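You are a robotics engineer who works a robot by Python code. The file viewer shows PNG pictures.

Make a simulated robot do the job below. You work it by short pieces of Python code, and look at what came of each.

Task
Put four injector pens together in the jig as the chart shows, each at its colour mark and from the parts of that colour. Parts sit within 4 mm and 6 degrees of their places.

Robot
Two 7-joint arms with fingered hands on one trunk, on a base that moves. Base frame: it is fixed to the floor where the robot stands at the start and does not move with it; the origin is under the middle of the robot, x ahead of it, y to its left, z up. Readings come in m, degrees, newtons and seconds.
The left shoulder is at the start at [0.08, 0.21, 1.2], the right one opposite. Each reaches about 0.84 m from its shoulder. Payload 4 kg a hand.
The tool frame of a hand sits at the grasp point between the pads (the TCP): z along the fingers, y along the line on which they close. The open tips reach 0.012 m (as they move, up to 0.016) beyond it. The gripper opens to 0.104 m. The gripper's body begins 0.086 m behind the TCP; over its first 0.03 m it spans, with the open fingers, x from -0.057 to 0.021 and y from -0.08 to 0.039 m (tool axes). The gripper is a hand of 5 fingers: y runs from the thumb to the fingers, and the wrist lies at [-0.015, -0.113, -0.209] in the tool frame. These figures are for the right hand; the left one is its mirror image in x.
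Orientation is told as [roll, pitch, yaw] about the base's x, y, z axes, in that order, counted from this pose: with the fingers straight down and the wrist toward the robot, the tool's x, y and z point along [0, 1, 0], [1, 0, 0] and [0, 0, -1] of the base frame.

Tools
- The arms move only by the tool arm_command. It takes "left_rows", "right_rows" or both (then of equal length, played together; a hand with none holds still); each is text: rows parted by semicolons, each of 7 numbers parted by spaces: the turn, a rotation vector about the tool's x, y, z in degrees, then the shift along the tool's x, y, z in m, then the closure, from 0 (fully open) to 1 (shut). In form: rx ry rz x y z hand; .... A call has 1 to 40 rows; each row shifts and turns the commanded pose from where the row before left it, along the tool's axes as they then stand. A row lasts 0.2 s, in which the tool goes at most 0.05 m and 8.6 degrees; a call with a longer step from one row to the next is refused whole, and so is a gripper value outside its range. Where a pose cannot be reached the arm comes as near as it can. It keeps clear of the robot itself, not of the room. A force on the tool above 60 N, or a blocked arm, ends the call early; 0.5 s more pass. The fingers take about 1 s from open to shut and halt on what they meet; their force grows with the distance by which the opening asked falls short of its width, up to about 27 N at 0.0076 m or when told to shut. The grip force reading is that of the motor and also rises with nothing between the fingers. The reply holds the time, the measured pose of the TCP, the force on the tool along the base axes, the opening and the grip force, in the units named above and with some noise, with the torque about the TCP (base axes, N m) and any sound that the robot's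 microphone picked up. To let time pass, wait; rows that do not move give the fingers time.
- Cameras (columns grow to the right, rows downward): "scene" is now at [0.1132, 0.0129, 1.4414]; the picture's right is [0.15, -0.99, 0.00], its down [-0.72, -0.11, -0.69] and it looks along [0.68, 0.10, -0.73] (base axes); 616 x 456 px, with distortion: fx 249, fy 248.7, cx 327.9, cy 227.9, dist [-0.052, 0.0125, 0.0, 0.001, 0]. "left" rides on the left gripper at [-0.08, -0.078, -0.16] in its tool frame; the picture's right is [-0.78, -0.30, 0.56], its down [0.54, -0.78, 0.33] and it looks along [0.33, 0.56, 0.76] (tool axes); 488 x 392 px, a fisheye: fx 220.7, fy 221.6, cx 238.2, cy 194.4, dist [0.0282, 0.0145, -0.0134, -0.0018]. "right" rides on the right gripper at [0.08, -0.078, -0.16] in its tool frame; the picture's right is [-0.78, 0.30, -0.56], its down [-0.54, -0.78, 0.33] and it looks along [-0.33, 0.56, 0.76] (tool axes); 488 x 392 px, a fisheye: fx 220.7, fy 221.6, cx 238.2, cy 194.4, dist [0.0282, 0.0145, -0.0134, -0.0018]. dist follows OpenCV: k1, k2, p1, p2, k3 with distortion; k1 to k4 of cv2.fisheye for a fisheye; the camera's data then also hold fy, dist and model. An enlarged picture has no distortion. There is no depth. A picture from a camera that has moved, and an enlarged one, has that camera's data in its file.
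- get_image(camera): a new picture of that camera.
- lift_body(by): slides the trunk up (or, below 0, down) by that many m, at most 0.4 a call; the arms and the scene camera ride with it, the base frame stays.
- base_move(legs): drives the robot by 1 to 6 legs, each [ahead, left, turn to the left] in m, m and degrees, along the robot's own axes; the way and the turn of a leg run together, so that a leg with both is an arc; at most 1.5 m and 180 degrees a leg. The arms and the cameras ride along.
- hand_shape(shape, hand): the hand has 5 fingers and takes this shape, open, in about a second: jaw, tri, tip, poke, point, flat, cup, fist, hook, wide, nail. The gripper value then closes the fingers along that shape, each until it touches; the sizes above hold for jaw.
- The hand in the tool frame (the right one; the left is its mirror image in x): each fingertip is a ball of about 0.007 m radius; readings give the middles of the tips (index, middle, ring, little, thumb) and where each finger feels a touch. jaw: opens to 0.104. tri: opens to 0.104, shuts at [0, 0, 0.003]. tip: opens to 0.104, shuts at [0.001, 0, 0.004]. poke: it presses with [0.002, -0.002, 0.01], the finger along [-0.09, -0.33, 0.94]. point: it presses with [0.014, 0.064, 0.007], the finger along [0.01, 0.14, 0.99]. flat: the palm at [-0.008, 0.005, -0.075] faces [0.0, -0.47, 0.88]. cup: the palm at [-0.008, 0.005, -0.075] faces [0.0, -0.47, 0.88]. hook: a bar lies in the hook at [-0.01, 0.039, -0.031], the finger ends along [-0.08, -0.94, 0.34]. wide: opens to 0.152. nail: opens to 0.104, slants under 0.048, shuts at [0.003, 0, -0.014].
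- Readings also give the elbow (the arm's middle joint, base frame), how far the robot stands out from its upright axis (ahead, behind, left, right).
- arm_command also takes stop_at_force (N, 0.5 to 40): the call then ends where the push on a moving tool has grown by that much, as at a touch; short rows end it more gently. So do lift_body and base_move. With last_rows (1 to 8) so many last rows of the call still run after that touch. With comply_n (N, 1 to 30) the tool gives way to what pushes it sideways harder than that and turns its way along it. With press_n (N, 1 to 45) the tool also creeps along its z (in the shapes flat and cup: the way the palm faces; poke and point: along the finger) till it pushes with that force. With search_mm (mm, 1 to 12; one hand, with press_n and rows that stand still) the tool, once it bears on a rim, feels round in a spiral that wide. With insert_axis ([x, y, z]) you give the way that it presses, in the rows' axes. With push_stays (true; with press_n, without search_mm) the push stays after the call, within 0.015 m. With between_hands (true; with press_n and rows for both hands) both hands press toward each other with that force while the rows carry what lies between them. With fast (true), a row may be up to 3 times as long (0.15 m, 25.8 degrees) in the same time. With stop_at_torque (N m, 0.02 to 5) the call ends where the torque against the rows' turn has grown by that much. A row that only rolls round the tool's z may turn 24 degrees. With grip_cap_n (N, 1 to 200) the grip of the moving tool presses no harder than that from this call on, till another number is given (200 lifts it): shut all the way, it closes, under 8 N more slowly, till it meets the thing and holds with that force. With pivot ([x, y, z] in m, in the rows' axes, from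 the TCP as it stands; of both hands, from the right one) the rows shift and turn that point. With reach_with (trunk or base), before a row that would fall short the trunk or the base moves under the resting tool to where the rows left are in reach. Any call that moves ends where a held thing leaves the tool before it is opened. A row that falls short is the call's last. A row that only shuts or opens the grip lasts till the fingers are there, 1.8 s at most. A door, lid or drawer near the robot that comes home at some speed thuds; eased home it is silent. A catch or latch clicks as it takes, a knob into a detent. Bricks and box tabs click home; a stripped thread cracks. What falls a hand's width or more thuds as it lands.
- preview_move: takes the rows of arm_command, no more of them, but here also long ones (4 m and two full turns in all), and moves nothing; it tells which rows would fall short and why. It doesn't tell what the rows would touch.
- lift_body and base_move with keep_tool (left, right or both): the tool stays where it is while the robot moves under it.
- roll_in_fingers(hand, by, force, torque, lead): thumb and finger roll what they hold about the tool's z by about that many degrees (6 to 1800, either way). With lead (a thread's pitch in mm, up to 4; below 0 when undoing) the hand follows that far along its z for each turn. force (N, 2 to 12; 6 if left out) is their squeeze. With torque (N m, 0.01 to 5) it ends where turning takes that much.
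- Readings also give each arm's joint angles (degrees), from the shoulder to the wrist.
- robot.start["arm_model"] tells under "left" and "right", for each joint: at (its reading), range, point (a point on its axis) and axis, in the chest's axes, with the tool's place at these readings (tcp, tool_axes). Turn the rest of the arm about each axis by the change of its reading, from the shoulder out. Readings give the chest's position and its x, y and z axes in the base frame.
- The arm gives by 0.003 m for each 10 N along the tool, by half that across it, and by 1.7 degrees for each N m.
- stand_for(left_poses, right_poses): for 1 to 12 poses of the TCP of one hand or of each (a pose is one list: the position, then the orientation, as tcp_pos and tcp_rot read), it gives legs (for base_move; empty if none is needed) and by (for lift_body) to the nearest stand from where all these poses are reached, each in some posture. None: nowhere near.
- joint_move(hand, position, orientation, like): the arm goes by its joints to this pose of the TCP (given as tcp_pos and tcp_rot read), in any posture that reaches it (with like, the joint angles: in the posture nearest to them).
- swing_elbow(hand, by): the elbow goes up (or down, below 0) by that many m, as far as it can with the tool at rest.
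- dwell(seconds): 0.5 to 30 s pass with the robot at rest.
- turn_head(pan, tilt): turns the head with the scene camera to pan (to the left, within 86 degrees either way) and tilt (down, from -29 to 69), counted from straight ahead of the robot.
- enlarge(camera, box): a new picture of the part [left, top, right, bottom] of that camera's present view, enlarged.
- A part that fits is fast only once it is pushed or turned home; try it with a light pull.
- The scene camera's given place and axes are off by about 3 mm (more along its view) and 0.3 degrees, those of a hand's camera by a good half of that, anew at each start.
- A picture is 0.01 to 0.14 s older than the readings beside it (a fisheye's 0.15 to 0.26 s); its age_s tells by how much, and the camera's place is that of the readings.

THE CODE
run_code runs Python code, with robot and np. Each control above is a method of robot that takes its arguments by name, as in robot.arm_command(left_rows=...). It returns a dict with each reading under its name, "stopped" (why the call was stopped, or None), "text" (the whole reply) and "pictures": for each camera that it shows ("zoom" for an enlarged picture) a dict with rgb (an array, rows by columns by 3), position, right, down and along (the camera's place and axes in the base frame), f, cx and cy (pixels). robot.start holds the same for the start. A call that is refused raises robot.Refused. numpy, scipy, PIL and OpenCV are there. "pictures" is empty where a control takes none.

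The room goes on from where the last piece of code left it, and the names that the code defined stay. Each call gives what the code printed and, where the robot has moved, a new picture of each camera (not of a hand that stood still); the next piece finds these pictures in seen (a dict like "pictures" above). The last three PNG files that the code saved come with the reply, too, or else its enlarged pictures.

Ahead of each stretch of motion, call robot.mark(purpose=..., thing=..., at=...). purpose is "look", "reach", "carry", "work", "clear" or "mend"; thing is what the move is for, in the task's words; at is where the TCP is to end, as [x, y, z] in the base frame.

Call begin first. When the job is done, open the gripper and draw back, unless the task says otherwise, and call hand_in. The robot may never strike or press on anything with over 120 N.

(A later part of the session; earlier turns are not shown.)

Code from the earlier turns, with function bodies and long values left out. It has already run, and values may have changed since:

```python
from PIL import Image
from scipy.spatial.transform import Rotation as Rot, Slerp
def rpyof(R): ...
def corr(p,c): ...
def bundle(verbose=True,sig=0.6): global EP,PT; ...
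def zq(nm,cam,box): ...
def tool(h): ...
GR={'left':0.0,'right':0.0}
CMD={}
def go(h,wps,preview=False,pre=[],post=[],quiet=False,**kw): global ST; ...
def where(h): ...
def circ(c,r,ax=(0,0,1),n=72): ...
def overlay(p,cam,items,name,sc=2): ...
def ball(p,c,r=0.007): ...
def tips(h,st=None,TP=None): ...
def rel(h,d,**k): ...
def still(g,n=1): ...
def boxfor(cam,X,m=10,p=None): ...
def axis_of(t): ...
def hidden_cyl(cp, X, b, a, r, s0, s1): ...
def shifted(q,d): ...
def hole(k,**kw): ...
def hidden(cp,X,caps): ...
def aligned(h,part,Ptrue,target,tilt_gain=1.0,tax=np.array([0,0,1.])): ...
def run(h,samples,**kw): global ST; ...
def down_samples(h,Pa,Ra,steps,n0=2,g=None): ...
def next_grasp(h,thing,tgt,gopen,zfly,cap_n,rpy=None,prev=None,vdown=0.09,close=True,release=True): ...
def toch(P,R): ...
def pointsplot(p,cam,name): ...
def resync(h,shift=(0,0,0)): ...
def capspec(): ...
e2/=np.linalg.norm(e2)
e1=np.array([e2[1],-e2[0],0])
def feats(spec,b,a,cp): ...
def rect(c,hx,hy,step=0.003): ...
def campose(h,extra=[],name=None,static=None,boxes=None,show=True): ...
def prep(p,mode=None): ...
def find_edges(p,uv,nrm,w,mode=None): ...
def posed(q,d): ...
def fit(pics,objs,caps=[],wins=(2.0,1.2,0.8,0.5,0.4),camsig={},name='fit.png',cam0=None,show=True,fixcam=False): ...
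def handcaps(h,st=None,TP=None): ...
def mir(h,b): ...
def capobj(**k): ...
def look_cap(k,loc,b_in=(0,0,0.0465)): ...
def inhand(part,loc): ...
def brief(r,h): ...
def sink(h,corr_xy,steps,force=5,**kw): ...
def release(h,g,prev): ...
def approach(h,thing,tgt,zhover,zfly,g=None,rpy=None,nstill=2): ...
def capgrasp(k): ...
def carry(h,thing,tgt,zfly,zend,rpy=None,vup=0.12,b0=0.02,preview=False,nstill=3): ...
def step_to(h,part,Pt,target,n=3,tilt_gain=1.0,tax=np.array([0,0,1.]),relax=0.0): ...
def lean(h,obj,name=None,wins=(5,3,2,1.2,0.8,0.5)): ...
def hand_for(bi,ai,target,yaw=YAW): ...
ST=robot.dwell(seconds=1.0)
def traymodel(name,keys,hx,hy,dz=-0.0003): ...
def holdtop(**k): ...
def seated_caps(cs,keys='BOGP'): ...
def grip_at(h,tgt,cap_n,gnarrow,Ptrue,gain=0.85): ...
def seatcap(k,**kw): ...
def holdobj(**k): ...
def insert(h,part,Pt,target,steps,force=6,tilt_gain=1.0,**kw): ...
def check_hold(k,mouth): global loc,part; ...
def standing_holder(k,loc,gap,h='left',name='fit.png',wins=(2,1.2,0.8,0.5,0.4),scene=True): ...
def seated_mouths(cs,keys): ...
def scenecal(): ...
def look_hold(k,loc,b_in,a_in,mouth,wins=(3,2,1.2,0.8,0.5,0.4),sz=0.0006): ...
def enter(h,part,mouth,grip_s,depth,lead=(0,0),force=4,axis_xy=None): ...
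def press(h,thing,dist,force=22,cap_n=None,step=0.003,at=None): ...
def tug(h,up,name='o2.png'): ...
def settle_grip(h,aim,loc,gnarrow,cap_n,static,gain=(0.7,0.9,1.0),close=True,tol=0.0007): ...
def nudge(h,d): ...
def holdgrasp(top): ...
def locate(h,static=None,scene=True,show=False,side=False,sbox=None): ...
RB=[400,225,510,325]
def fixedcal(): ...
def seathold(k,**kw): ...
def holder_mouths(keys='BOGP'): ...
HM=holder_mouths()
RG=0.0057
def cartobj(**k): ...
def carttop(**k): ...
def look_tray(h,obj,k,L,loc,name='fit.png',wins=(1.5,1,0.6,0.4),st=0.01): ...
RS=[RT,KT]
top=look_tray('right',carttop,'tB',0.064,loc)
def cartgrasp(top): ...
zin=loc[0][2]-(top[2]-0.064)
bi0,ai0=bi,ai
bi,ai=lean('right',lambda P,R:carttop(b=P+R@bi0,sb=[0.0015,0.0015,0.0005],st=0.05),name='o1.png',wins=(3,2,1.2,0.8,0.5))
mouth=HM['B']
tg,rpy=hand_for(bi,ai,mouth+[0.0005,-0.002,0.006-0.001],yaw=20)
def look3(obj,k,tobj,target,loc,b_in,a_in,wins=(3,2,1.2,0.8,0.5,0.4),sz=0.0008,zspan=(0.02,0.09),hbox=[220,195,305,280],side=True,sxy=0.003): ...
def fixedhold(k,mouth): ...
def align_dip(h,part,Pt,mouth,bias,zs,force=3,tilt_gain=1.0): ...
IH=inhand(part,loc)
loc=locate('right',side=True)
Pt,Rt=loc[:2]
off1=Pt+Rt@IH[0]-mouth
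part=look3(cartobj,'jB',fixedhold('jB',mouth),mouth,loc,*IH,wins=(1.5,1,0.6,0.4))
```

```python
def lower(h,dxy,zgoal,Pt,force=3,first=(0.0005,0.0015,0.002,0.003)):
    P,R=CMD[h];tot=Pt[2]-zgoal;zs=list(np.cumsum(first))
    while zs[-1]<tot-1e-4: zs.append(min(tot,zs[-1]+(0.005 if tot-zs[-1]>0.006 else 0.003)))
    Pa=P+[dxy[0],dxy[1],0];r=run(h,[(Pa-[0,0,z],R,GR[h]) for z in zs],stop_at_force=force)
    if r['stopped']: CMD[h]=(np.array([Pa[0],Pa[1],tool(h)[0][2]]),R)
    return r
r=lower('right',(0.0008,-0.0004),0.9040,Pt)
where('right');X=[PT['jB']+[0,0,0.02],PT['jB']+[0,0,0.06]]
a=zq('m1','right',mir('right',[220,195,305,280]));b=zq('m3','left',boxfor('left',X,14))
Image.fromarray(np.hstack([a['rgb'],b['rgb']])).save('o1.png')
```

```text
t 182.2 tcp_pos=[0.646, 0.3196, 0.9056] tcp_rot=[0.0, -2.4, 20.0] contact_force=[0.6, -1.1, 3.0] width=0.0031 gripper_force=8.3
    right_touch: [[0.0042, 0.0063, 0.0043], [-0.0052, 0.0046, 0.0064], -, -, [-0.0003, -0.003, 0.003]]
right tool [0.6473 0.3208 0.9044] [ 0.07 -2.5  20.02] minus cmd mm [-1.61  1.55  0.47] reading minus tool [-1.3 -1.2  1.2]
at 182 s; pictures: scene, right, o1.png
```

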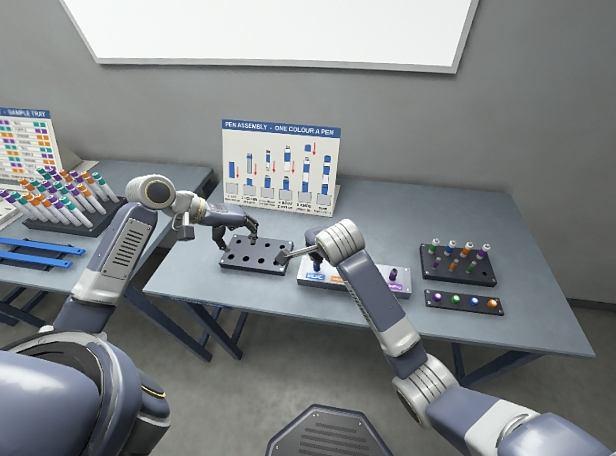

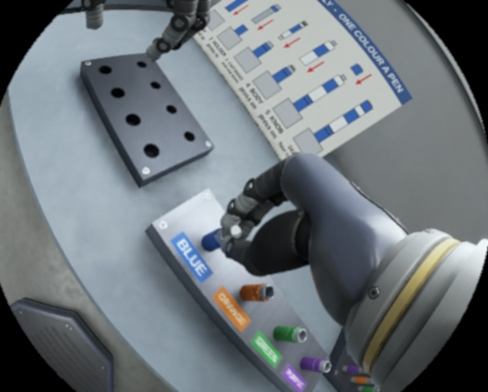

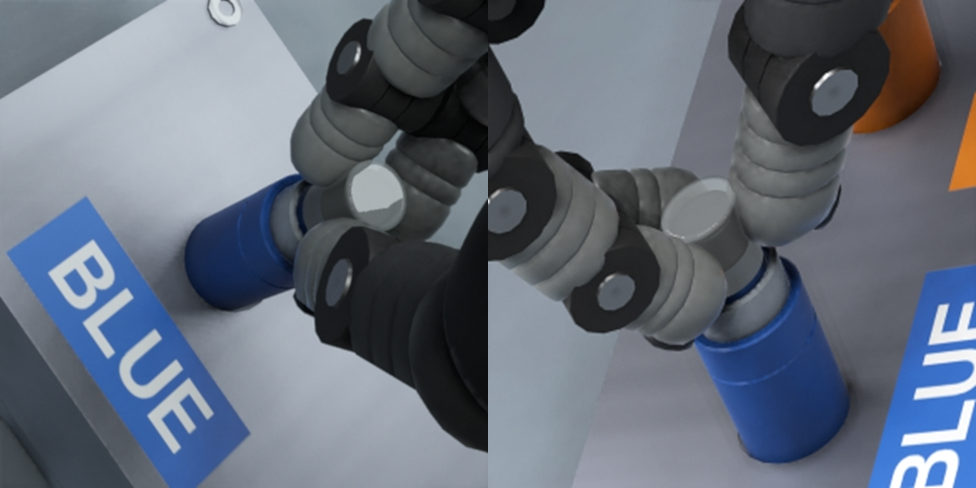

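```python
release('right',0.76,'blue cartridge')
def seated_cart(k,mouth,name='fit.png',h=0.004):
    cs=fixedcal();X=[PT[k]+[0,0,0.02],PT[k]+[0,0,0.055]]
    pics=[zq('m2','scene',boxfor('scene',X,12)),zq('m3','left',boxfor('left',X,14))];ims=[]
    for p in pics:
        q=posed(corr(p,p['cam']),cs[p['cam']]);q['rgb']=p['rgb']
        ims.append(np.asarray(overlay(q,np.zeros(6),[(circ(mouth+[0,0,h],RG,n=20),'red')],None,sc=1))[:456])
    Image.fromarray(np.hstack(ims)).save(name)
seated_cart('jB',mouth)
```

```text
t 183.7 tcp_pos=[0.6466, 0.3185, 0.9047] tcp_rot=[0.0, -2.3, 20.0] contact_force=[-0.6, -0.6, -0.7] width=0.0258 gripper_force=0.2
    right_mean force: [0.06, 0.0, 0.9]
cam {'left': [-0.8, 0.3, -1.0, -0.5, -0.3, 2.1], 'scene': [-0.7, -0.0, 0.4, -0.4, 0.1, 0.4]} inl s:jig 165/257 l:jig 182/210 l:jig 123/169
at 184 s; pictures: scene, right, fit.png
```

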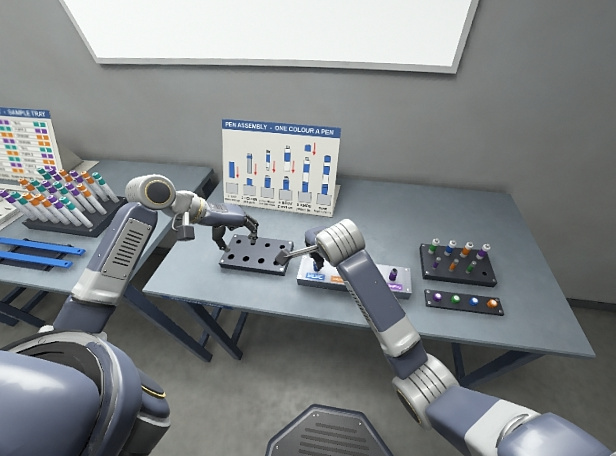

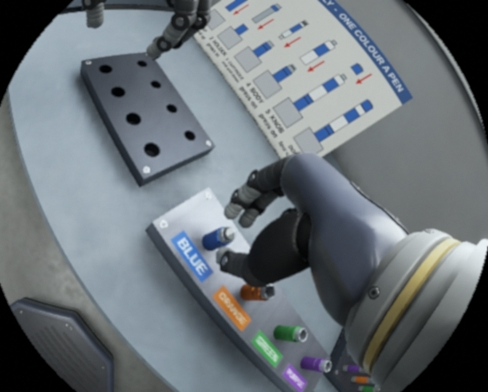

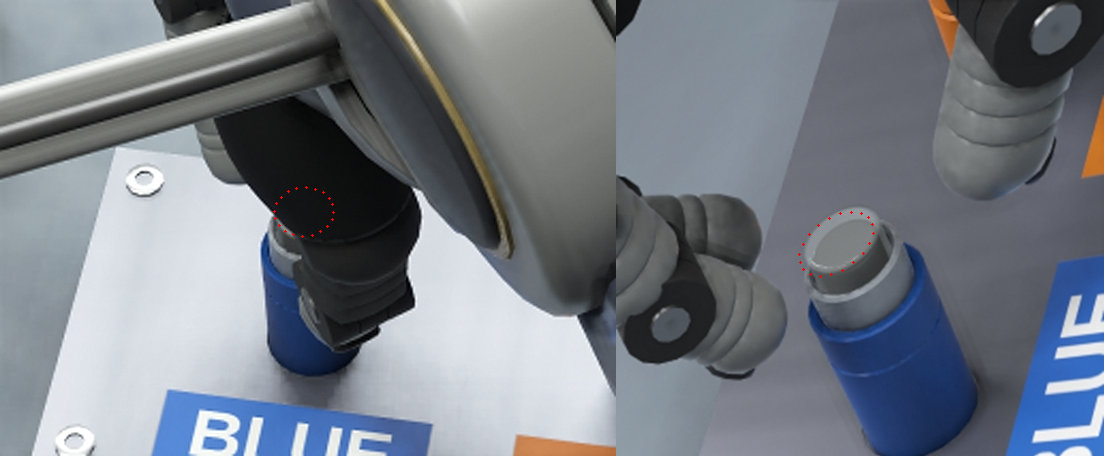

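```python
def fetch_cart(k,name,ff=(0.0008,0.0013,-0.001)):
    global loc,top,bi,ai,zin
    approach('right',name,cartgrasp(PT[k]+[0,0,0.0009])+ff,0.912,0.93,g=0.78,nstill=3)
    loc=locate('right',static=RS,sbox=RB)
    top=look_tray('right',carttop,k,0.064,loc);print('hand minus aim',(loc[0]-cartgrasp(top))*1000)
    loc=settle_grip('right',cartgrasp(top),loc,0.87,8,RS,gain=(0.6,0.6,1.0))
    loc=locate('right',static=RS,scene=False);zin=loc[0][2]-(top[2]-0.064);print('bottom below TCP',zin)
    bi,ai=lean('right',lambda P,R:carttop(b=top-[0,0,0.064]+P-loc[0],sb=[0.0006,0.0006,0.0003],st=0.1),name='o1.png',wins=(3,2,1.2,0.8,0.5))
fetch_cart('tG','green cartridge')
```

```text
t 187.3 tcp_pos=[0.6511, -0.1094, 0.912] tcp_rot=[0.2, -0.2, -7.3] contact_force=[0.2, 0.6, -1.2] width=0.0243 gripper_force=0.1
    right_mean force: [0.1, 0.06, -0.12]
t 187.3 true [ 0.6513 -0.11    0.9118] true-cmd mm [-1.79  0.39 -0.24] rep-cmd [-1.8 -0.6 -1.4] rpy [ 0.17 -0.16 -7.35]
cart b [ 0.6532 -0.1124  0.8259] tilt deg [0.31 0.06] sd mm [0.23 0.27 0.29]
 inl r:cart 91/130 s:cart 79/118
top minus map mm [-0.04   -0.1866  0.9117]
hand minus aim [-0.9485  1.8767 24.8091]
t 188.8 true [ 0.6527 -0.1109  0.8877] true-cmd mm [-1.02  0.65  0.49] rep-cmd [0.6 1.4 1.1] rpy [ 0.23 -0.16 -7.28]
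left to go mm [-0.39 -1.01 -0.74]
t 190.6 tcp_pos=[0.6538, -0.1128, 0.8871] tcp_rot=[0.2, -0.2, -7.3] contact_force=[0.2, -0.7, 1.1] width=0.0054 gripper_force=6.4
    right_mean force: [-0.24, -0.03, 0.21]
    right_touch: [[0.0041, 0.0045, 0.0033], [-0.0054, 0.0052, 0.0036], -, -, [-0.0002, -0.0033, 0.0028]]
tips [[0.0086, 0.0073, 0.0041], [-0.0084, 0.0101, 0.0038], [0.0015, -0.0101, 0.0011]]
t 190.6 true [ 0.653  -0.1115  0.8872] true-cmd mm [-0.74  0.76  0.53] rep-cmd [-0.8  0.6 -0.3] rpy [ 0.1  -0.09 -7.28]
bottom below TCP 0.0612569069448482
cart b [ 0.6532 -0.112   0.8251] tilt deg [ 0.17 -0.9 ] sd mm [0.31 0.29 0.3 ]
 inl r:cart 64/68
bottom in tool [-0.0004  0.0003  0.0613] axis in tool [-0.7698  0.3689]
at 191 s; pictures: scene, right, fit.png, o1.png
```

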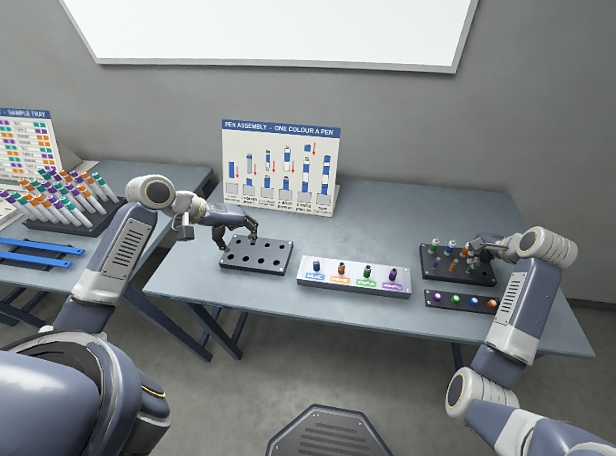

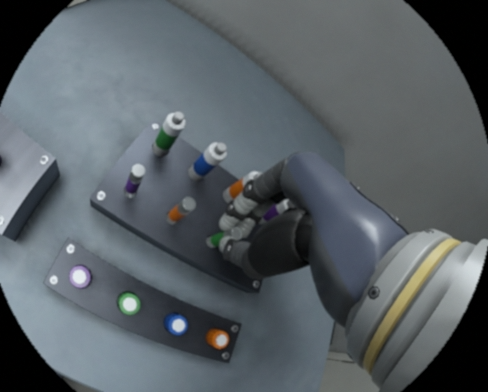

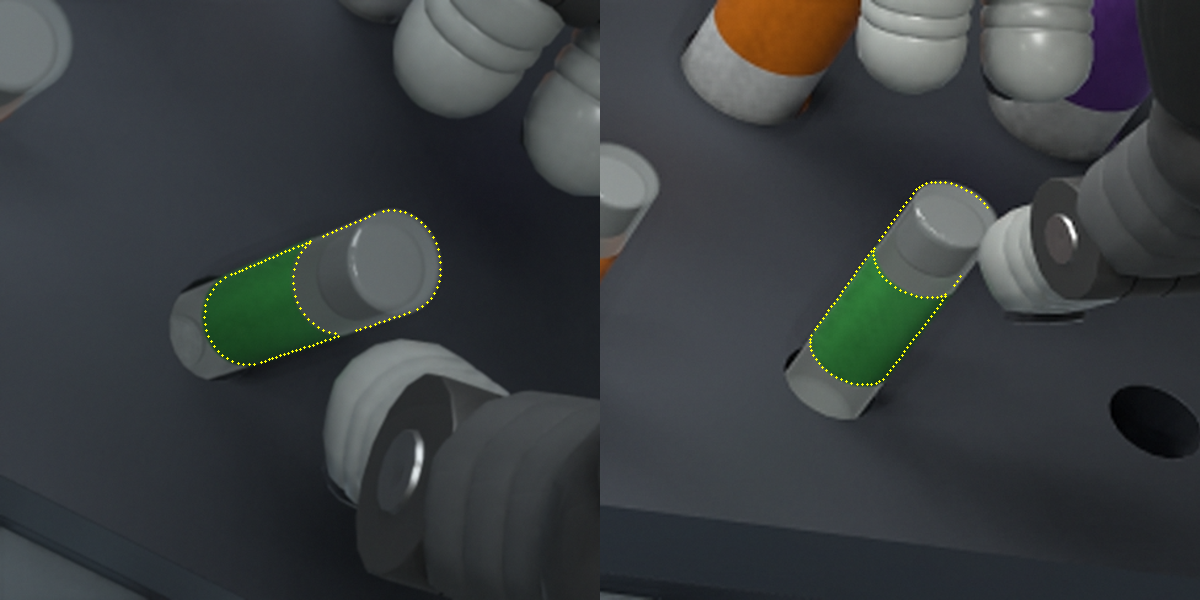

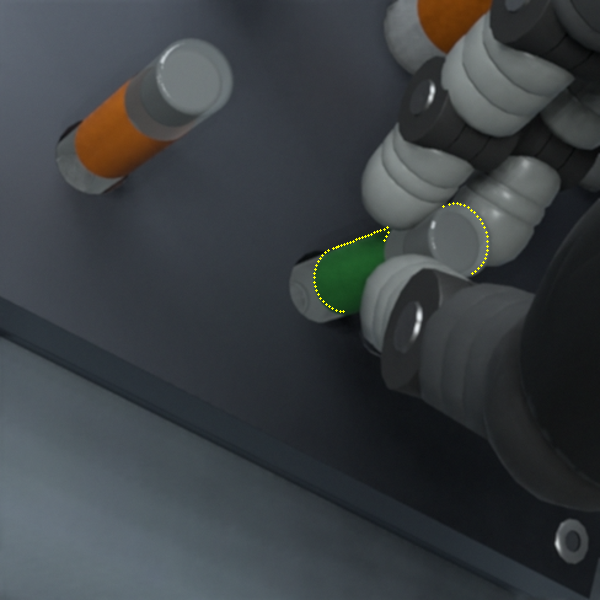

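```python
def bring_cart(c,name,yaw,ff=(0.0012,-0.0015,-0.0003)):
    global loc,part,mouth,bi,ai
    mouth=HM[c];bi=bi+[0.0003,-0.0011,0];bi[2]=zin;ai=ai+[-0.003,0.015,0];ai/=np.linalg.norm(ai)
    tg,rpy=hand_for(bi,ai,mouth+[0,0,0.005]+ff,yaw=yaw)
    carry('right',name,tg,0.972,0.905,rpy=rpy);print(ST['right_joint angles'],np.array(ST['right_fingertips'])[[0,1,4]].tolist())
    loc=locate('right',side=True);part=look3(cartobj,'j'+c,fixedhold('j'+c,mouth),mouth,loc,bi,ai)
bring_cart('G','green cartridge',0)
```

```text
t 194.1 tcp_pos=[0.6306, 0.1802, 0.959] tcp_rot=[-1.1, -0.8, 0.0] contact_force=[-0.5, 0.7, 0.0] width=0.0048 gripper_force=8.4
    right_mean force: [-0.17, 0.13, 0.02]
    right_touch: [[0.0029, 0.0042, 0.0026], [-0.0062, 0.0061, 0.0032], -, -, [-0.0007, -0.004, 0.0027]]
[-18.4, 31.8, -10.4, 105.3, -8.7, -101.2, 17.0] [[0.0081, 0.0065, 0.003], [-0.0088, 0.0099, 0.0035], [-0.0003, -0.0091, 0.0025]]
t 194.1 true [0.629  0.1827 0.9587] true-cmd mm [-2.65  1.73 -0.48] rep-cmd [-2.3  1.5 -0.4] rpy [-1.11 -0.95 -0.01]
cart b [0.6289 0.1818 0.8983] tilt deg [ 0.91 -0.49] sd mm [0.09 0.11 0.09]
 inl r:cart 118/125 r:hold 23/63 s:cart 18/32 s:hold 65/99 l:cart 109/151 l:hold 92/131
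offset mm [-2.01  0.41  5.06] bottom in tool [ 0.0002 -0.0011  0.0604]
at 194 s; pictures: scene, right, fit.png
```

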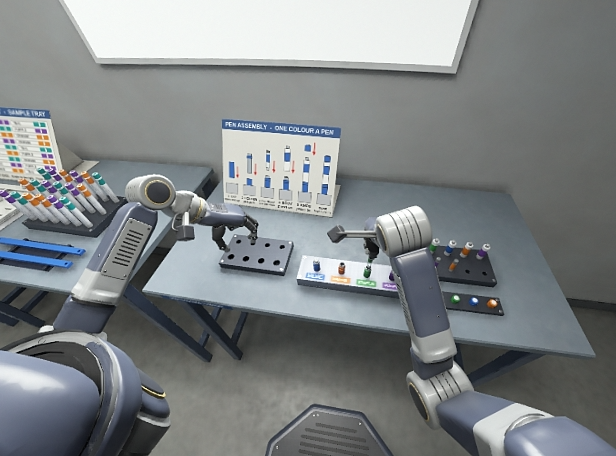

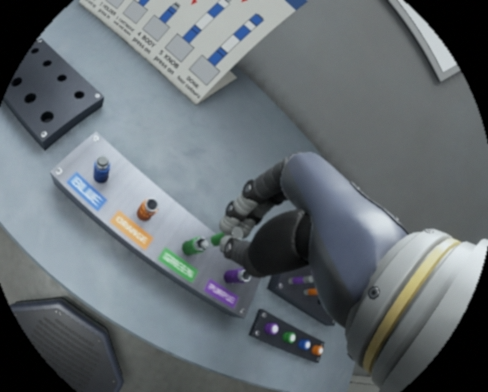

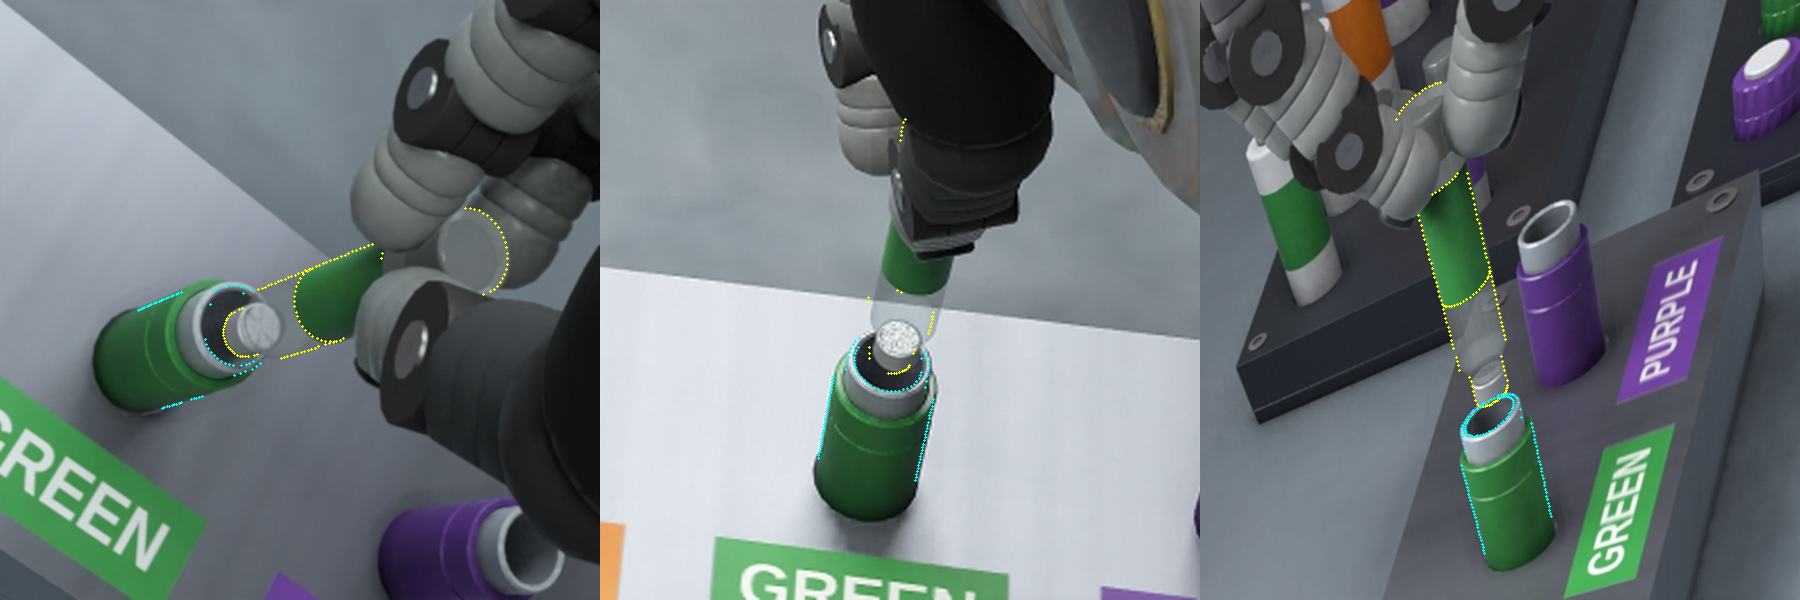

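```python
def look3(obj,k,tobj,target,loc,b_in,a_in,wins=(3,2,1.2,0.8,0.5,0.4),sz=0.0008,zspan=(0.02,0.09),hbox=[220,195,305,280],side=True,sxy=0.003,extra=[]):
    Pt,Rt,cs,HC=loc;a=Rt@np.array(a_in);X=[PT[k]+[0,0,zspan[0]],PT[k]+[0,0,zspan[1]]]
    pics=[zq('m1','right',mir('right',hbox)),zq('m2','scene',boxfor('scene',X,12))]
    if side: pics.append(zq('m3','left',boxfor('left',X,12)))
    o,c2=fit(pics,[obj(b=Pt+Rt@np.array(b_in),t=a[:2]/a[2],sb=[sxy,sxy,sz],st=0.05),tobj]+extra,HC,wins=wins,cam0=cs,camsig={'right':0.0005,'scene':0.0001,'left':0.0002})
    print('offset mm',((o[0]['b']-target)*1000).round(2),'bottom in tool',Rt.T@(o[0]['b']-Pt))
    return o[0]
part=look3(cartobj,'jG',fixedhold('jG',mouth),mouth,loc,bi,ai)
IH=inhand(part,loc)
r=align_dip('right',part,loc[0],mouth,(-0.0008,0.0),[0.002,-0.001,-0.004,-0.0052],tilt_gain=0)
loc=locate('right',side=True);Pt,Rt=loc[:2]
off1=Pt+Rt@IH[0]-mouth;print('by hand pose: offset',off1*1000,np.degrees(Rt@IH[1])[:2])
part=look3(cartobj,'jG',fixedhold('jG',mouth),mouth,loc,*IH,wins=(1.5,1,0.6,0.4))
```

```text
cart b [0.6291 0.1811 0.8981] tilt deg [ 0.81 -0.57] sd mm [0.1  0.1  0.14]
cam {'left': [-1.9, -0.2, -1.3, -0.7, -0.6, 0.2], 'right': [-0.5, 0.0, -0.3, -1.7, -1.0, -1.1], 'scene': [-1.2, -0.2, 1.1, 0.0, 0.2, 0.5]} inl r:cart 123/124 r:hold 80/90 s:cart 64/68 s:hold 86/100 l:cart 101/149 l:hold 91/130
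offset mm [-1.82 -0.29  4.85] bottom in tool [-0.0005 -0.0009  0.0606]
cmd step mm [ 1.02  0.29 -2.85] rpy [-0.94 -1.23  0.01]
t 196.0 tcp_pos=[0.6317, 0.1805, 0.9504] tcp_rot=[-1.1, -0.8, 0.0] contact_force=[-0.8, 1.1, -0.3] width=0.0038 gripper_force=8.3
    right_mean force: [0.24, 0.06, 0.01]
    right_touch: [[0.0039, 0.0037, 0.0042], [-0.0062, 0.0063, 0.0037], -, -, [-0.001, -0.0036, 0.0032]]
t 196.0 true [0.6308 0.1828 0.9498] true-cmd mm [-1.81  1.55  0.65] rep-cmd [-1.5  1.7  2.3] rpy [-1.13 -0.85 -0.06]
by hand pose: offset [-0.0705 -0.2027 -4.0701] [ 0.9078 -0.5465]
cart b [0.6299 0.1797 0.8886] tilt deg [2.26 1.07] sd mm [0.13 0.14 0.15]
cam {'left': [-1.8, -0.2, -1.4, -0.3, -0.4, 0.6], 'right': [-0.6, -0.4, -1.8, -1.1, -1.1, 0.7], 'scene': [0.1, 0.3, -0.9, -0.6, -0.1, -0.1]} inl r:cart 96/98 r:hold 80/90 s:cart 37/41 s:hold 76/89 l:cart 91/119 l:hold 86/104
offset mm [-1.03 -1.62 -4.62] bottom in tool [-0.0019 -0.0018  0.0612]
at 196 s; pictures: scene, right, fit.png
```

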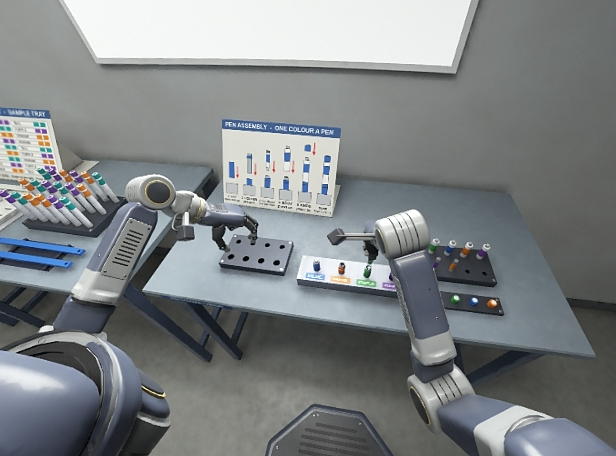

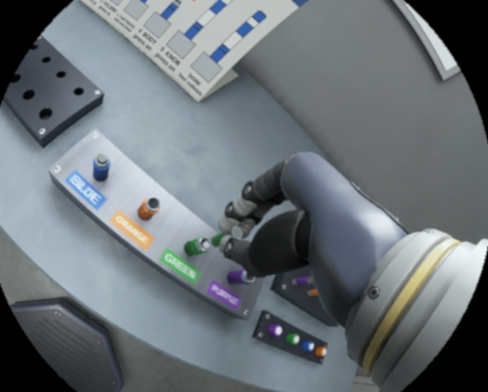

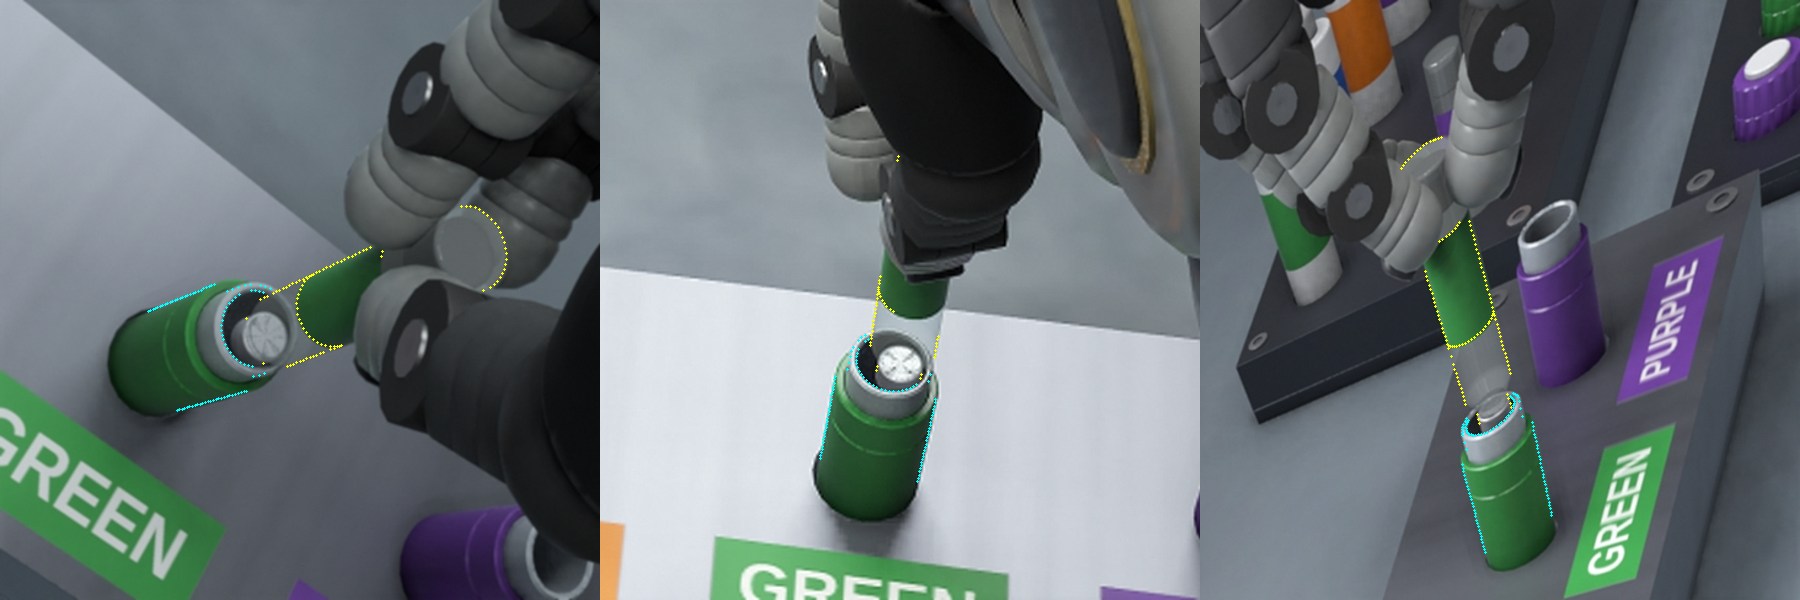

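```python
def finish_cart(c,part,Pt,lead=(0,0),zgoal=0.9055):
    sh=dict(part,b=part['b']+0.008*part['a']);h0=sh['b'][2]-mouth[2]
    r=enter('right',sh,mouth,0.050,Pt[2]-zgoal-h0,lead=lead,force=3.5,axis_xy=(mouth+PT['j'+c])/2)
    X=[PT['j'+c]+[0,0,0.02],PT['j'+c]+[0,0,0.06]]
    a=zq('m1','right',mir('right',[220,195,305,280]));b=zq('m3','left',boxfor('left',X,14))
    Image.fromarray(np.hstack([a['rgb'],b['rgb']])).save('o1.png');return r
r=finish_cart('G',part,Pt,lead=(0.0001,0.0003))
if ST['right_tcp_pos'][2]<0.91:
    release('right',0.76,'green cartridge');seated_cart('jG',mouth)
```

```text
lateral [0.82 1.77 0.  ] then [-1.37  0.8   0.  ]
t 198.8 tcp_pos=[0.6286, 0.182, 0.9052] tcp_rot=[-1.1, -0.9, 0.0] contact_force=[0.9, 0.7, -0.1] width=0.0041 gripper_force=8.6
    right_touch: [[0.0048, 0.004, 0.0034], [-0.0059, 0.0059, 0.0051], -, -, [0.0, -0.004, 0.0038]]
t 200.4 tcp_pos=[0.6284, 0.1821, 0.9054] tcp_rot=[-1.1, -0.8, 0.0] contact_force=[0.8, -0.6, -0.8] width=0.0262 gripper_force=0.1
    right_mean force: [0.25, 0.05, -0.2]
cam {'left': [-2.0, -0.2, -0.8, 0.1, -0.5, 0.3], 'scene': [0.1, 0.3, -0.9, -0.1, -0.0, 0.1]} inl s:jig 213/302 l:jig 180/218 l:jig 150/169
at 200 s; pictures: scene, right, o1.png, fit.png
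```

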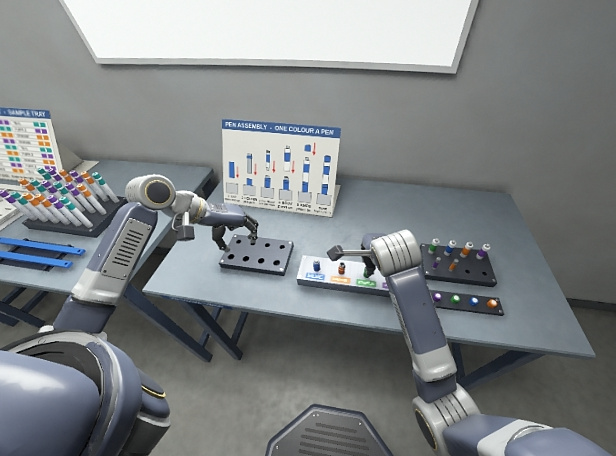

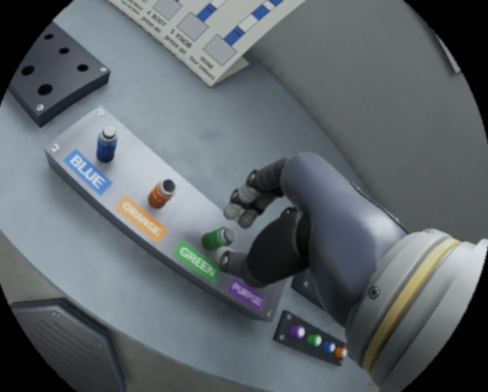

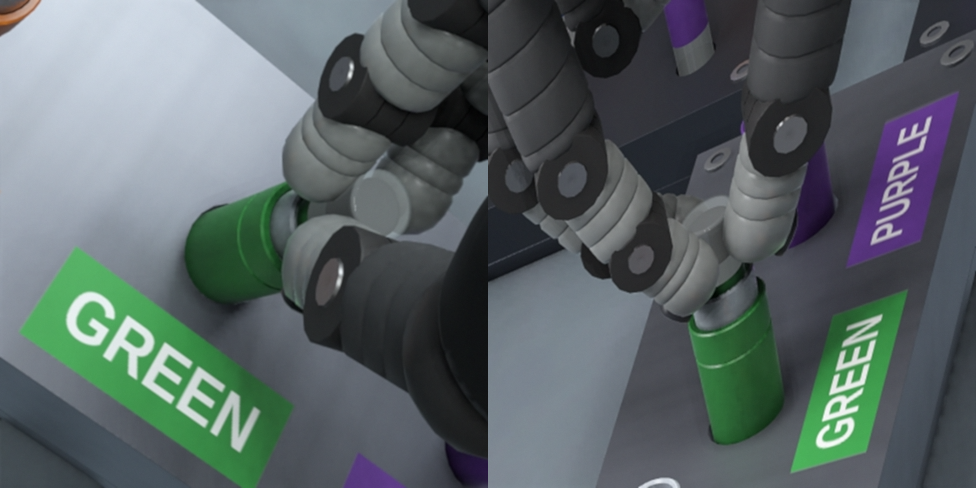

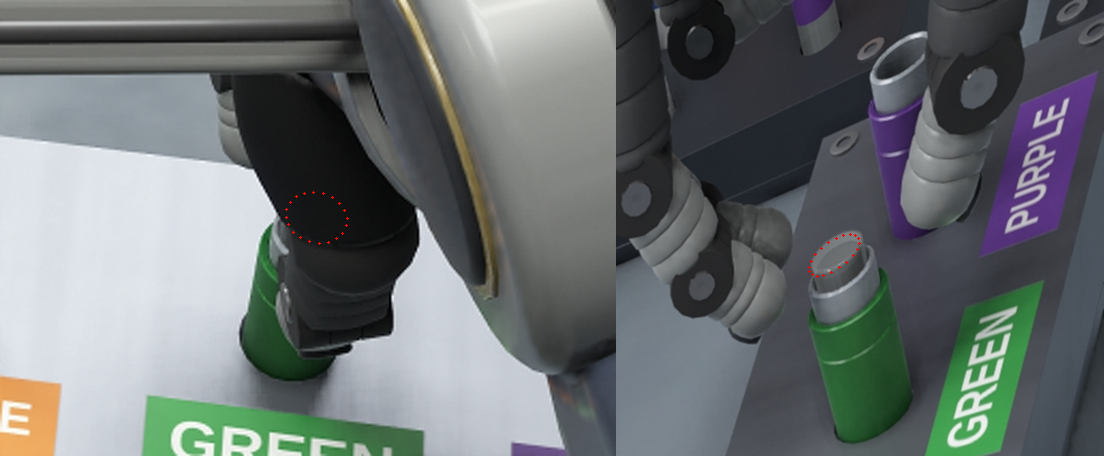

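```python
def cartgrasp(top): return top-e1*0.0013+e2*0.0001+[0,0,-0.003]
fetch_cart('tO','orange cartridge',ff=(0.0012,0.0,-0.0005))
```

```text
t 202.9 tcp_pos=[0.6589, -0.064, 0.9149] tcp_rot=[0.0, 0.1, -7.1] contact_force=[-0.5, -0.2, 0.4] width=0.0238 gripper_force=0.1
    right_mean force: [0.05, -0.08, -0.29]
t 202.9 true [ 0.6583 -0.0626  0.9149] true-cmd mm [-1.13  1.74  2.92] rep-cmd [-1.5  2.2  2.2] rpy [ 0.    0.23 -7.08]
cart b [ 0.6592 -0.0648  0.8259] tilt deg [ 0.52 -0.31] sd mm [0.22 0.24 0.28]
 inl r:cart 88/120 s:cart 93/114
top minus map mm [ 0.3402 -0.5261  0.8168]
hand minus aim [-0.2717  2.2616 28.0511]
t 204.4 true [ 0.6596 -0.0643  0.886 ] true-cmd mm [0.1  1.4  2.08] rep-cmd [0.6 2.1 2. ] rpy [-0.04  0.15 -7.1 ]
left to go mm [-1.12 -0.57  0.84]
t 206.2 tcp_pos=[0.6586, -0.0663, 0.8855] tcp_rot=[-0.1, 0.1, -7.1] contact_force=[0.9, 0.1, 0.3] width=0.0036 gripper_force=5.9
    right_mean force: [-0.02, 0.02, 0.31]
    right_touch: [[0.0048, 0.0048, 0.0037], [-0.0042, 0.0051, 0.0042], -, -, [-0.0004, -0.0034, 0.0034]]
tips [[0.0088, 0.0078, 0.0038], [-0.0079, 0.0082, 0.0046], [0.0004, -0.0097, 0.0027]]
t 206.2 true [ 0.6587 -0.0646  0.886 ] true-cmd mm [-0.03  1.1   1.44] rep-cmd [-0.   1.1  1.3] rpy [-0.06  0.1  -7.07]
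bottom below TCP 0.06010683994587418
cart b [ 0.6598 -0.0641  0.8257] tilt deg [ 0.28 -1.22] sd mm [0.34 0.29 0.3 ]
 inl r:cart 61/71
bottom in tool [0.0007 0.0011 0.0601] axis in tool [-1.2346  0.3347]
at 206 s; pictures: scene, right, fit.png, o1.png
```

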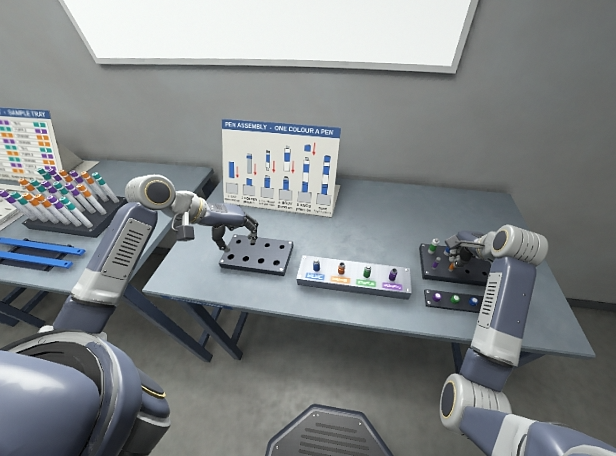

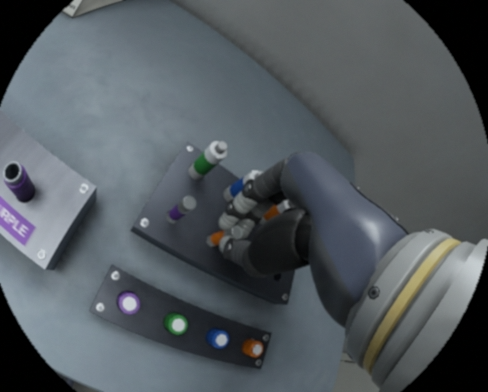

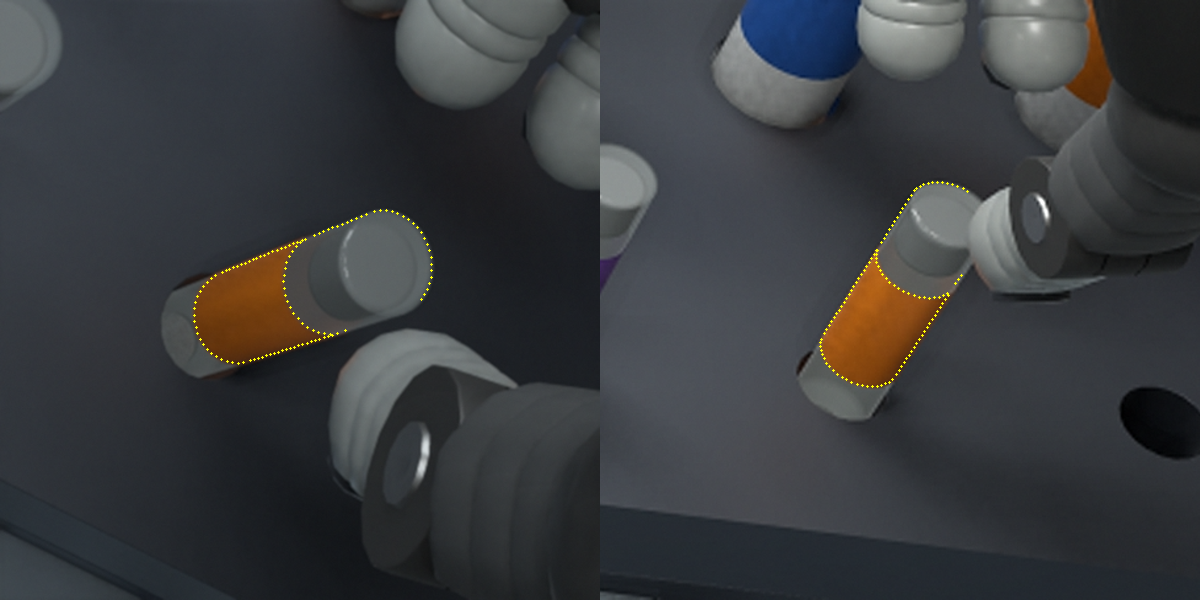

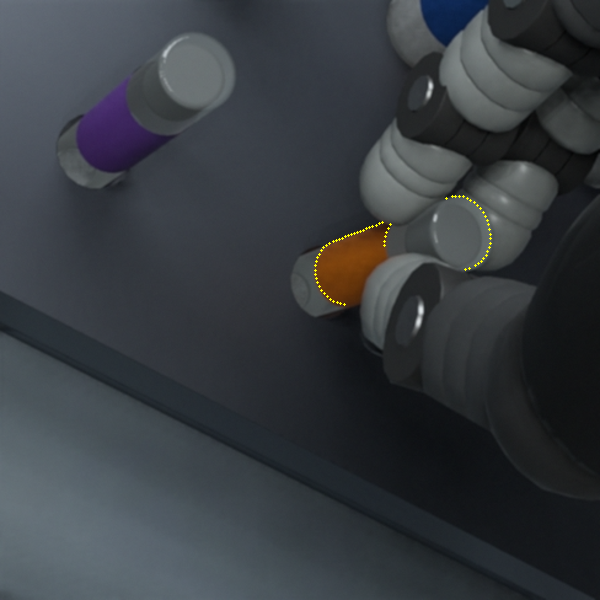

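```python
def dip_cart(c):
    global loc,part,Pt,r
    IH=inhand(part,loc);off=part['b']-mouth
    bias=-np.sign(-off[:2])*np.minimum(np.abs(off[:2])*0.4,0.0007)
    r=align_dip('right',part,loc[0],mouth,bias,[0.002,-0.001,-0.004,-0.0052],tilt_gain=1.0 if np.linalg.norm(part['t'])>0.03 else 0)
    loc=locate('right',side=True);Pt,Rt=loc[:2]
    print('by hand pose: offset',(Pt+Rt@IH[0]-mouth)*1000)
    part=look3(cartobj,'j'+c,fixedhold('j'+c,mouth),mouth,loc,*IH,wins=(2,1.5,1,0.6,0.4))
bring_cart('O','orange cartridge',10,ff=(0.002,-0.0018,-0.0003))
Image.open('fit.png').save('o2.png')
if np.linalg.norm((part['b']-mouth)[:2])<0.005: dip_cart('O')
```

```text
t 209.9 tcp_pos=[0.6403, 0.2506, 0.9584] tcp_rot=[-1.3, -0.8, 9.9] contact_force=[0.3, 0.3, -1.3] width=0.0041 gripper_force=6.2
    right_mean force: [-0.19, -0.23, 0.05]
    right_touch: [[0.005, 0.0031, 0.0033], [-0.0037, 0.0052, 0.0029], -, -, [0.0002, -0.0036, 0.0035]]
[-23.6, 36.5, -13.1, 97.5, -5.2, -97.4, 16.8] [[0.0089, 0.0075, 0.004], [-0.0092, 0.0081, 0.0027], [0.0004, -0.0097, 0.0027]]
t 209.9 true [0.6403 0.2514 0.9588] true-cmd mm [0.35 2.02 0.4 ] rep-cmd [ 1.3  2.7 -0.6] rpy [-1.27 -0.93  9.85]
cart b [0.6408 0.2512 0.8994] tilt deg [ 0.58 -0.24] sd mm [0.1  0.1  0.14]
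cam {'left': [-1.8, -0.1, -1.4, -0.5, -0.0, -0.3], 'right': [-1.0, -0.8, 0.7, -0.5, 0.3, 0.3], 'scene': [0.0, 0.3, -0.8, -0.9, 0.5, -0.5]} inl r:cart 125/129 r:hold 82/100 s:cart 61/66 s:hold 66/98 l:cart 127/150 l:hold 79/128
offset mm [1.48 0.26 5.84] bottom in tool [ 0.001  -0.0005  0.0594]
cmd step mm [-0.89 -0.15 -3.84] rpy [-1.41 -1.19 10.01]
t 211.8 tcp_pos=[0.6364, 0.2497, 0.9482] tcp_rot=[-1.3, -0.9, 9.9] contact_force=[-0.2, -0.3, -0.5] width=0.0041 gripper_force=5.3
    right_mean force: [-0.12, -0.06, -0.2]
    right_touch: [[0.0051, 0.0045, 0.0044], [-0.0033, 0.0052, 0.0029], -, -, [-0.0004, -0.0038, 0.0032]]
t 211.8 true [0.6363 0.2506 0.9477] true-cmd mm [-2.85  1.29  0.4 ] rep-cmd [-3.2  0.5  2.2] rpy [-1.31 -0.94  9.8 ]
by hand pose: offset [-2.5905 -0.6711 -5.1984]
cart b [0.6375 0.2499 0.889 ] tilt deg [-0.39 -0.03] sd mm [0.13 0.14 0.18]
cam {'left': [-1.7, -0.2, -1.4, 0.2, 0.1, 0.7], 'right': [0.3, 0.6, -1.7, -1.3, -0.4, -0.7], 'scene': [-0.0, 0.2, -0.7, -0.7, -0.1, -0.2]} inl r:cart 95/103 r:hold 59/84 s:cart 29/34 s:hold 49/79 l:cart 113/125 l:hold 66/98
offset mm [-1.84 -1.05 -4.6 ] bottom in tool [0.0005 0.0001 0.0588]
at 212 s; pictures: scene, right, o2.png, fit.png
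```

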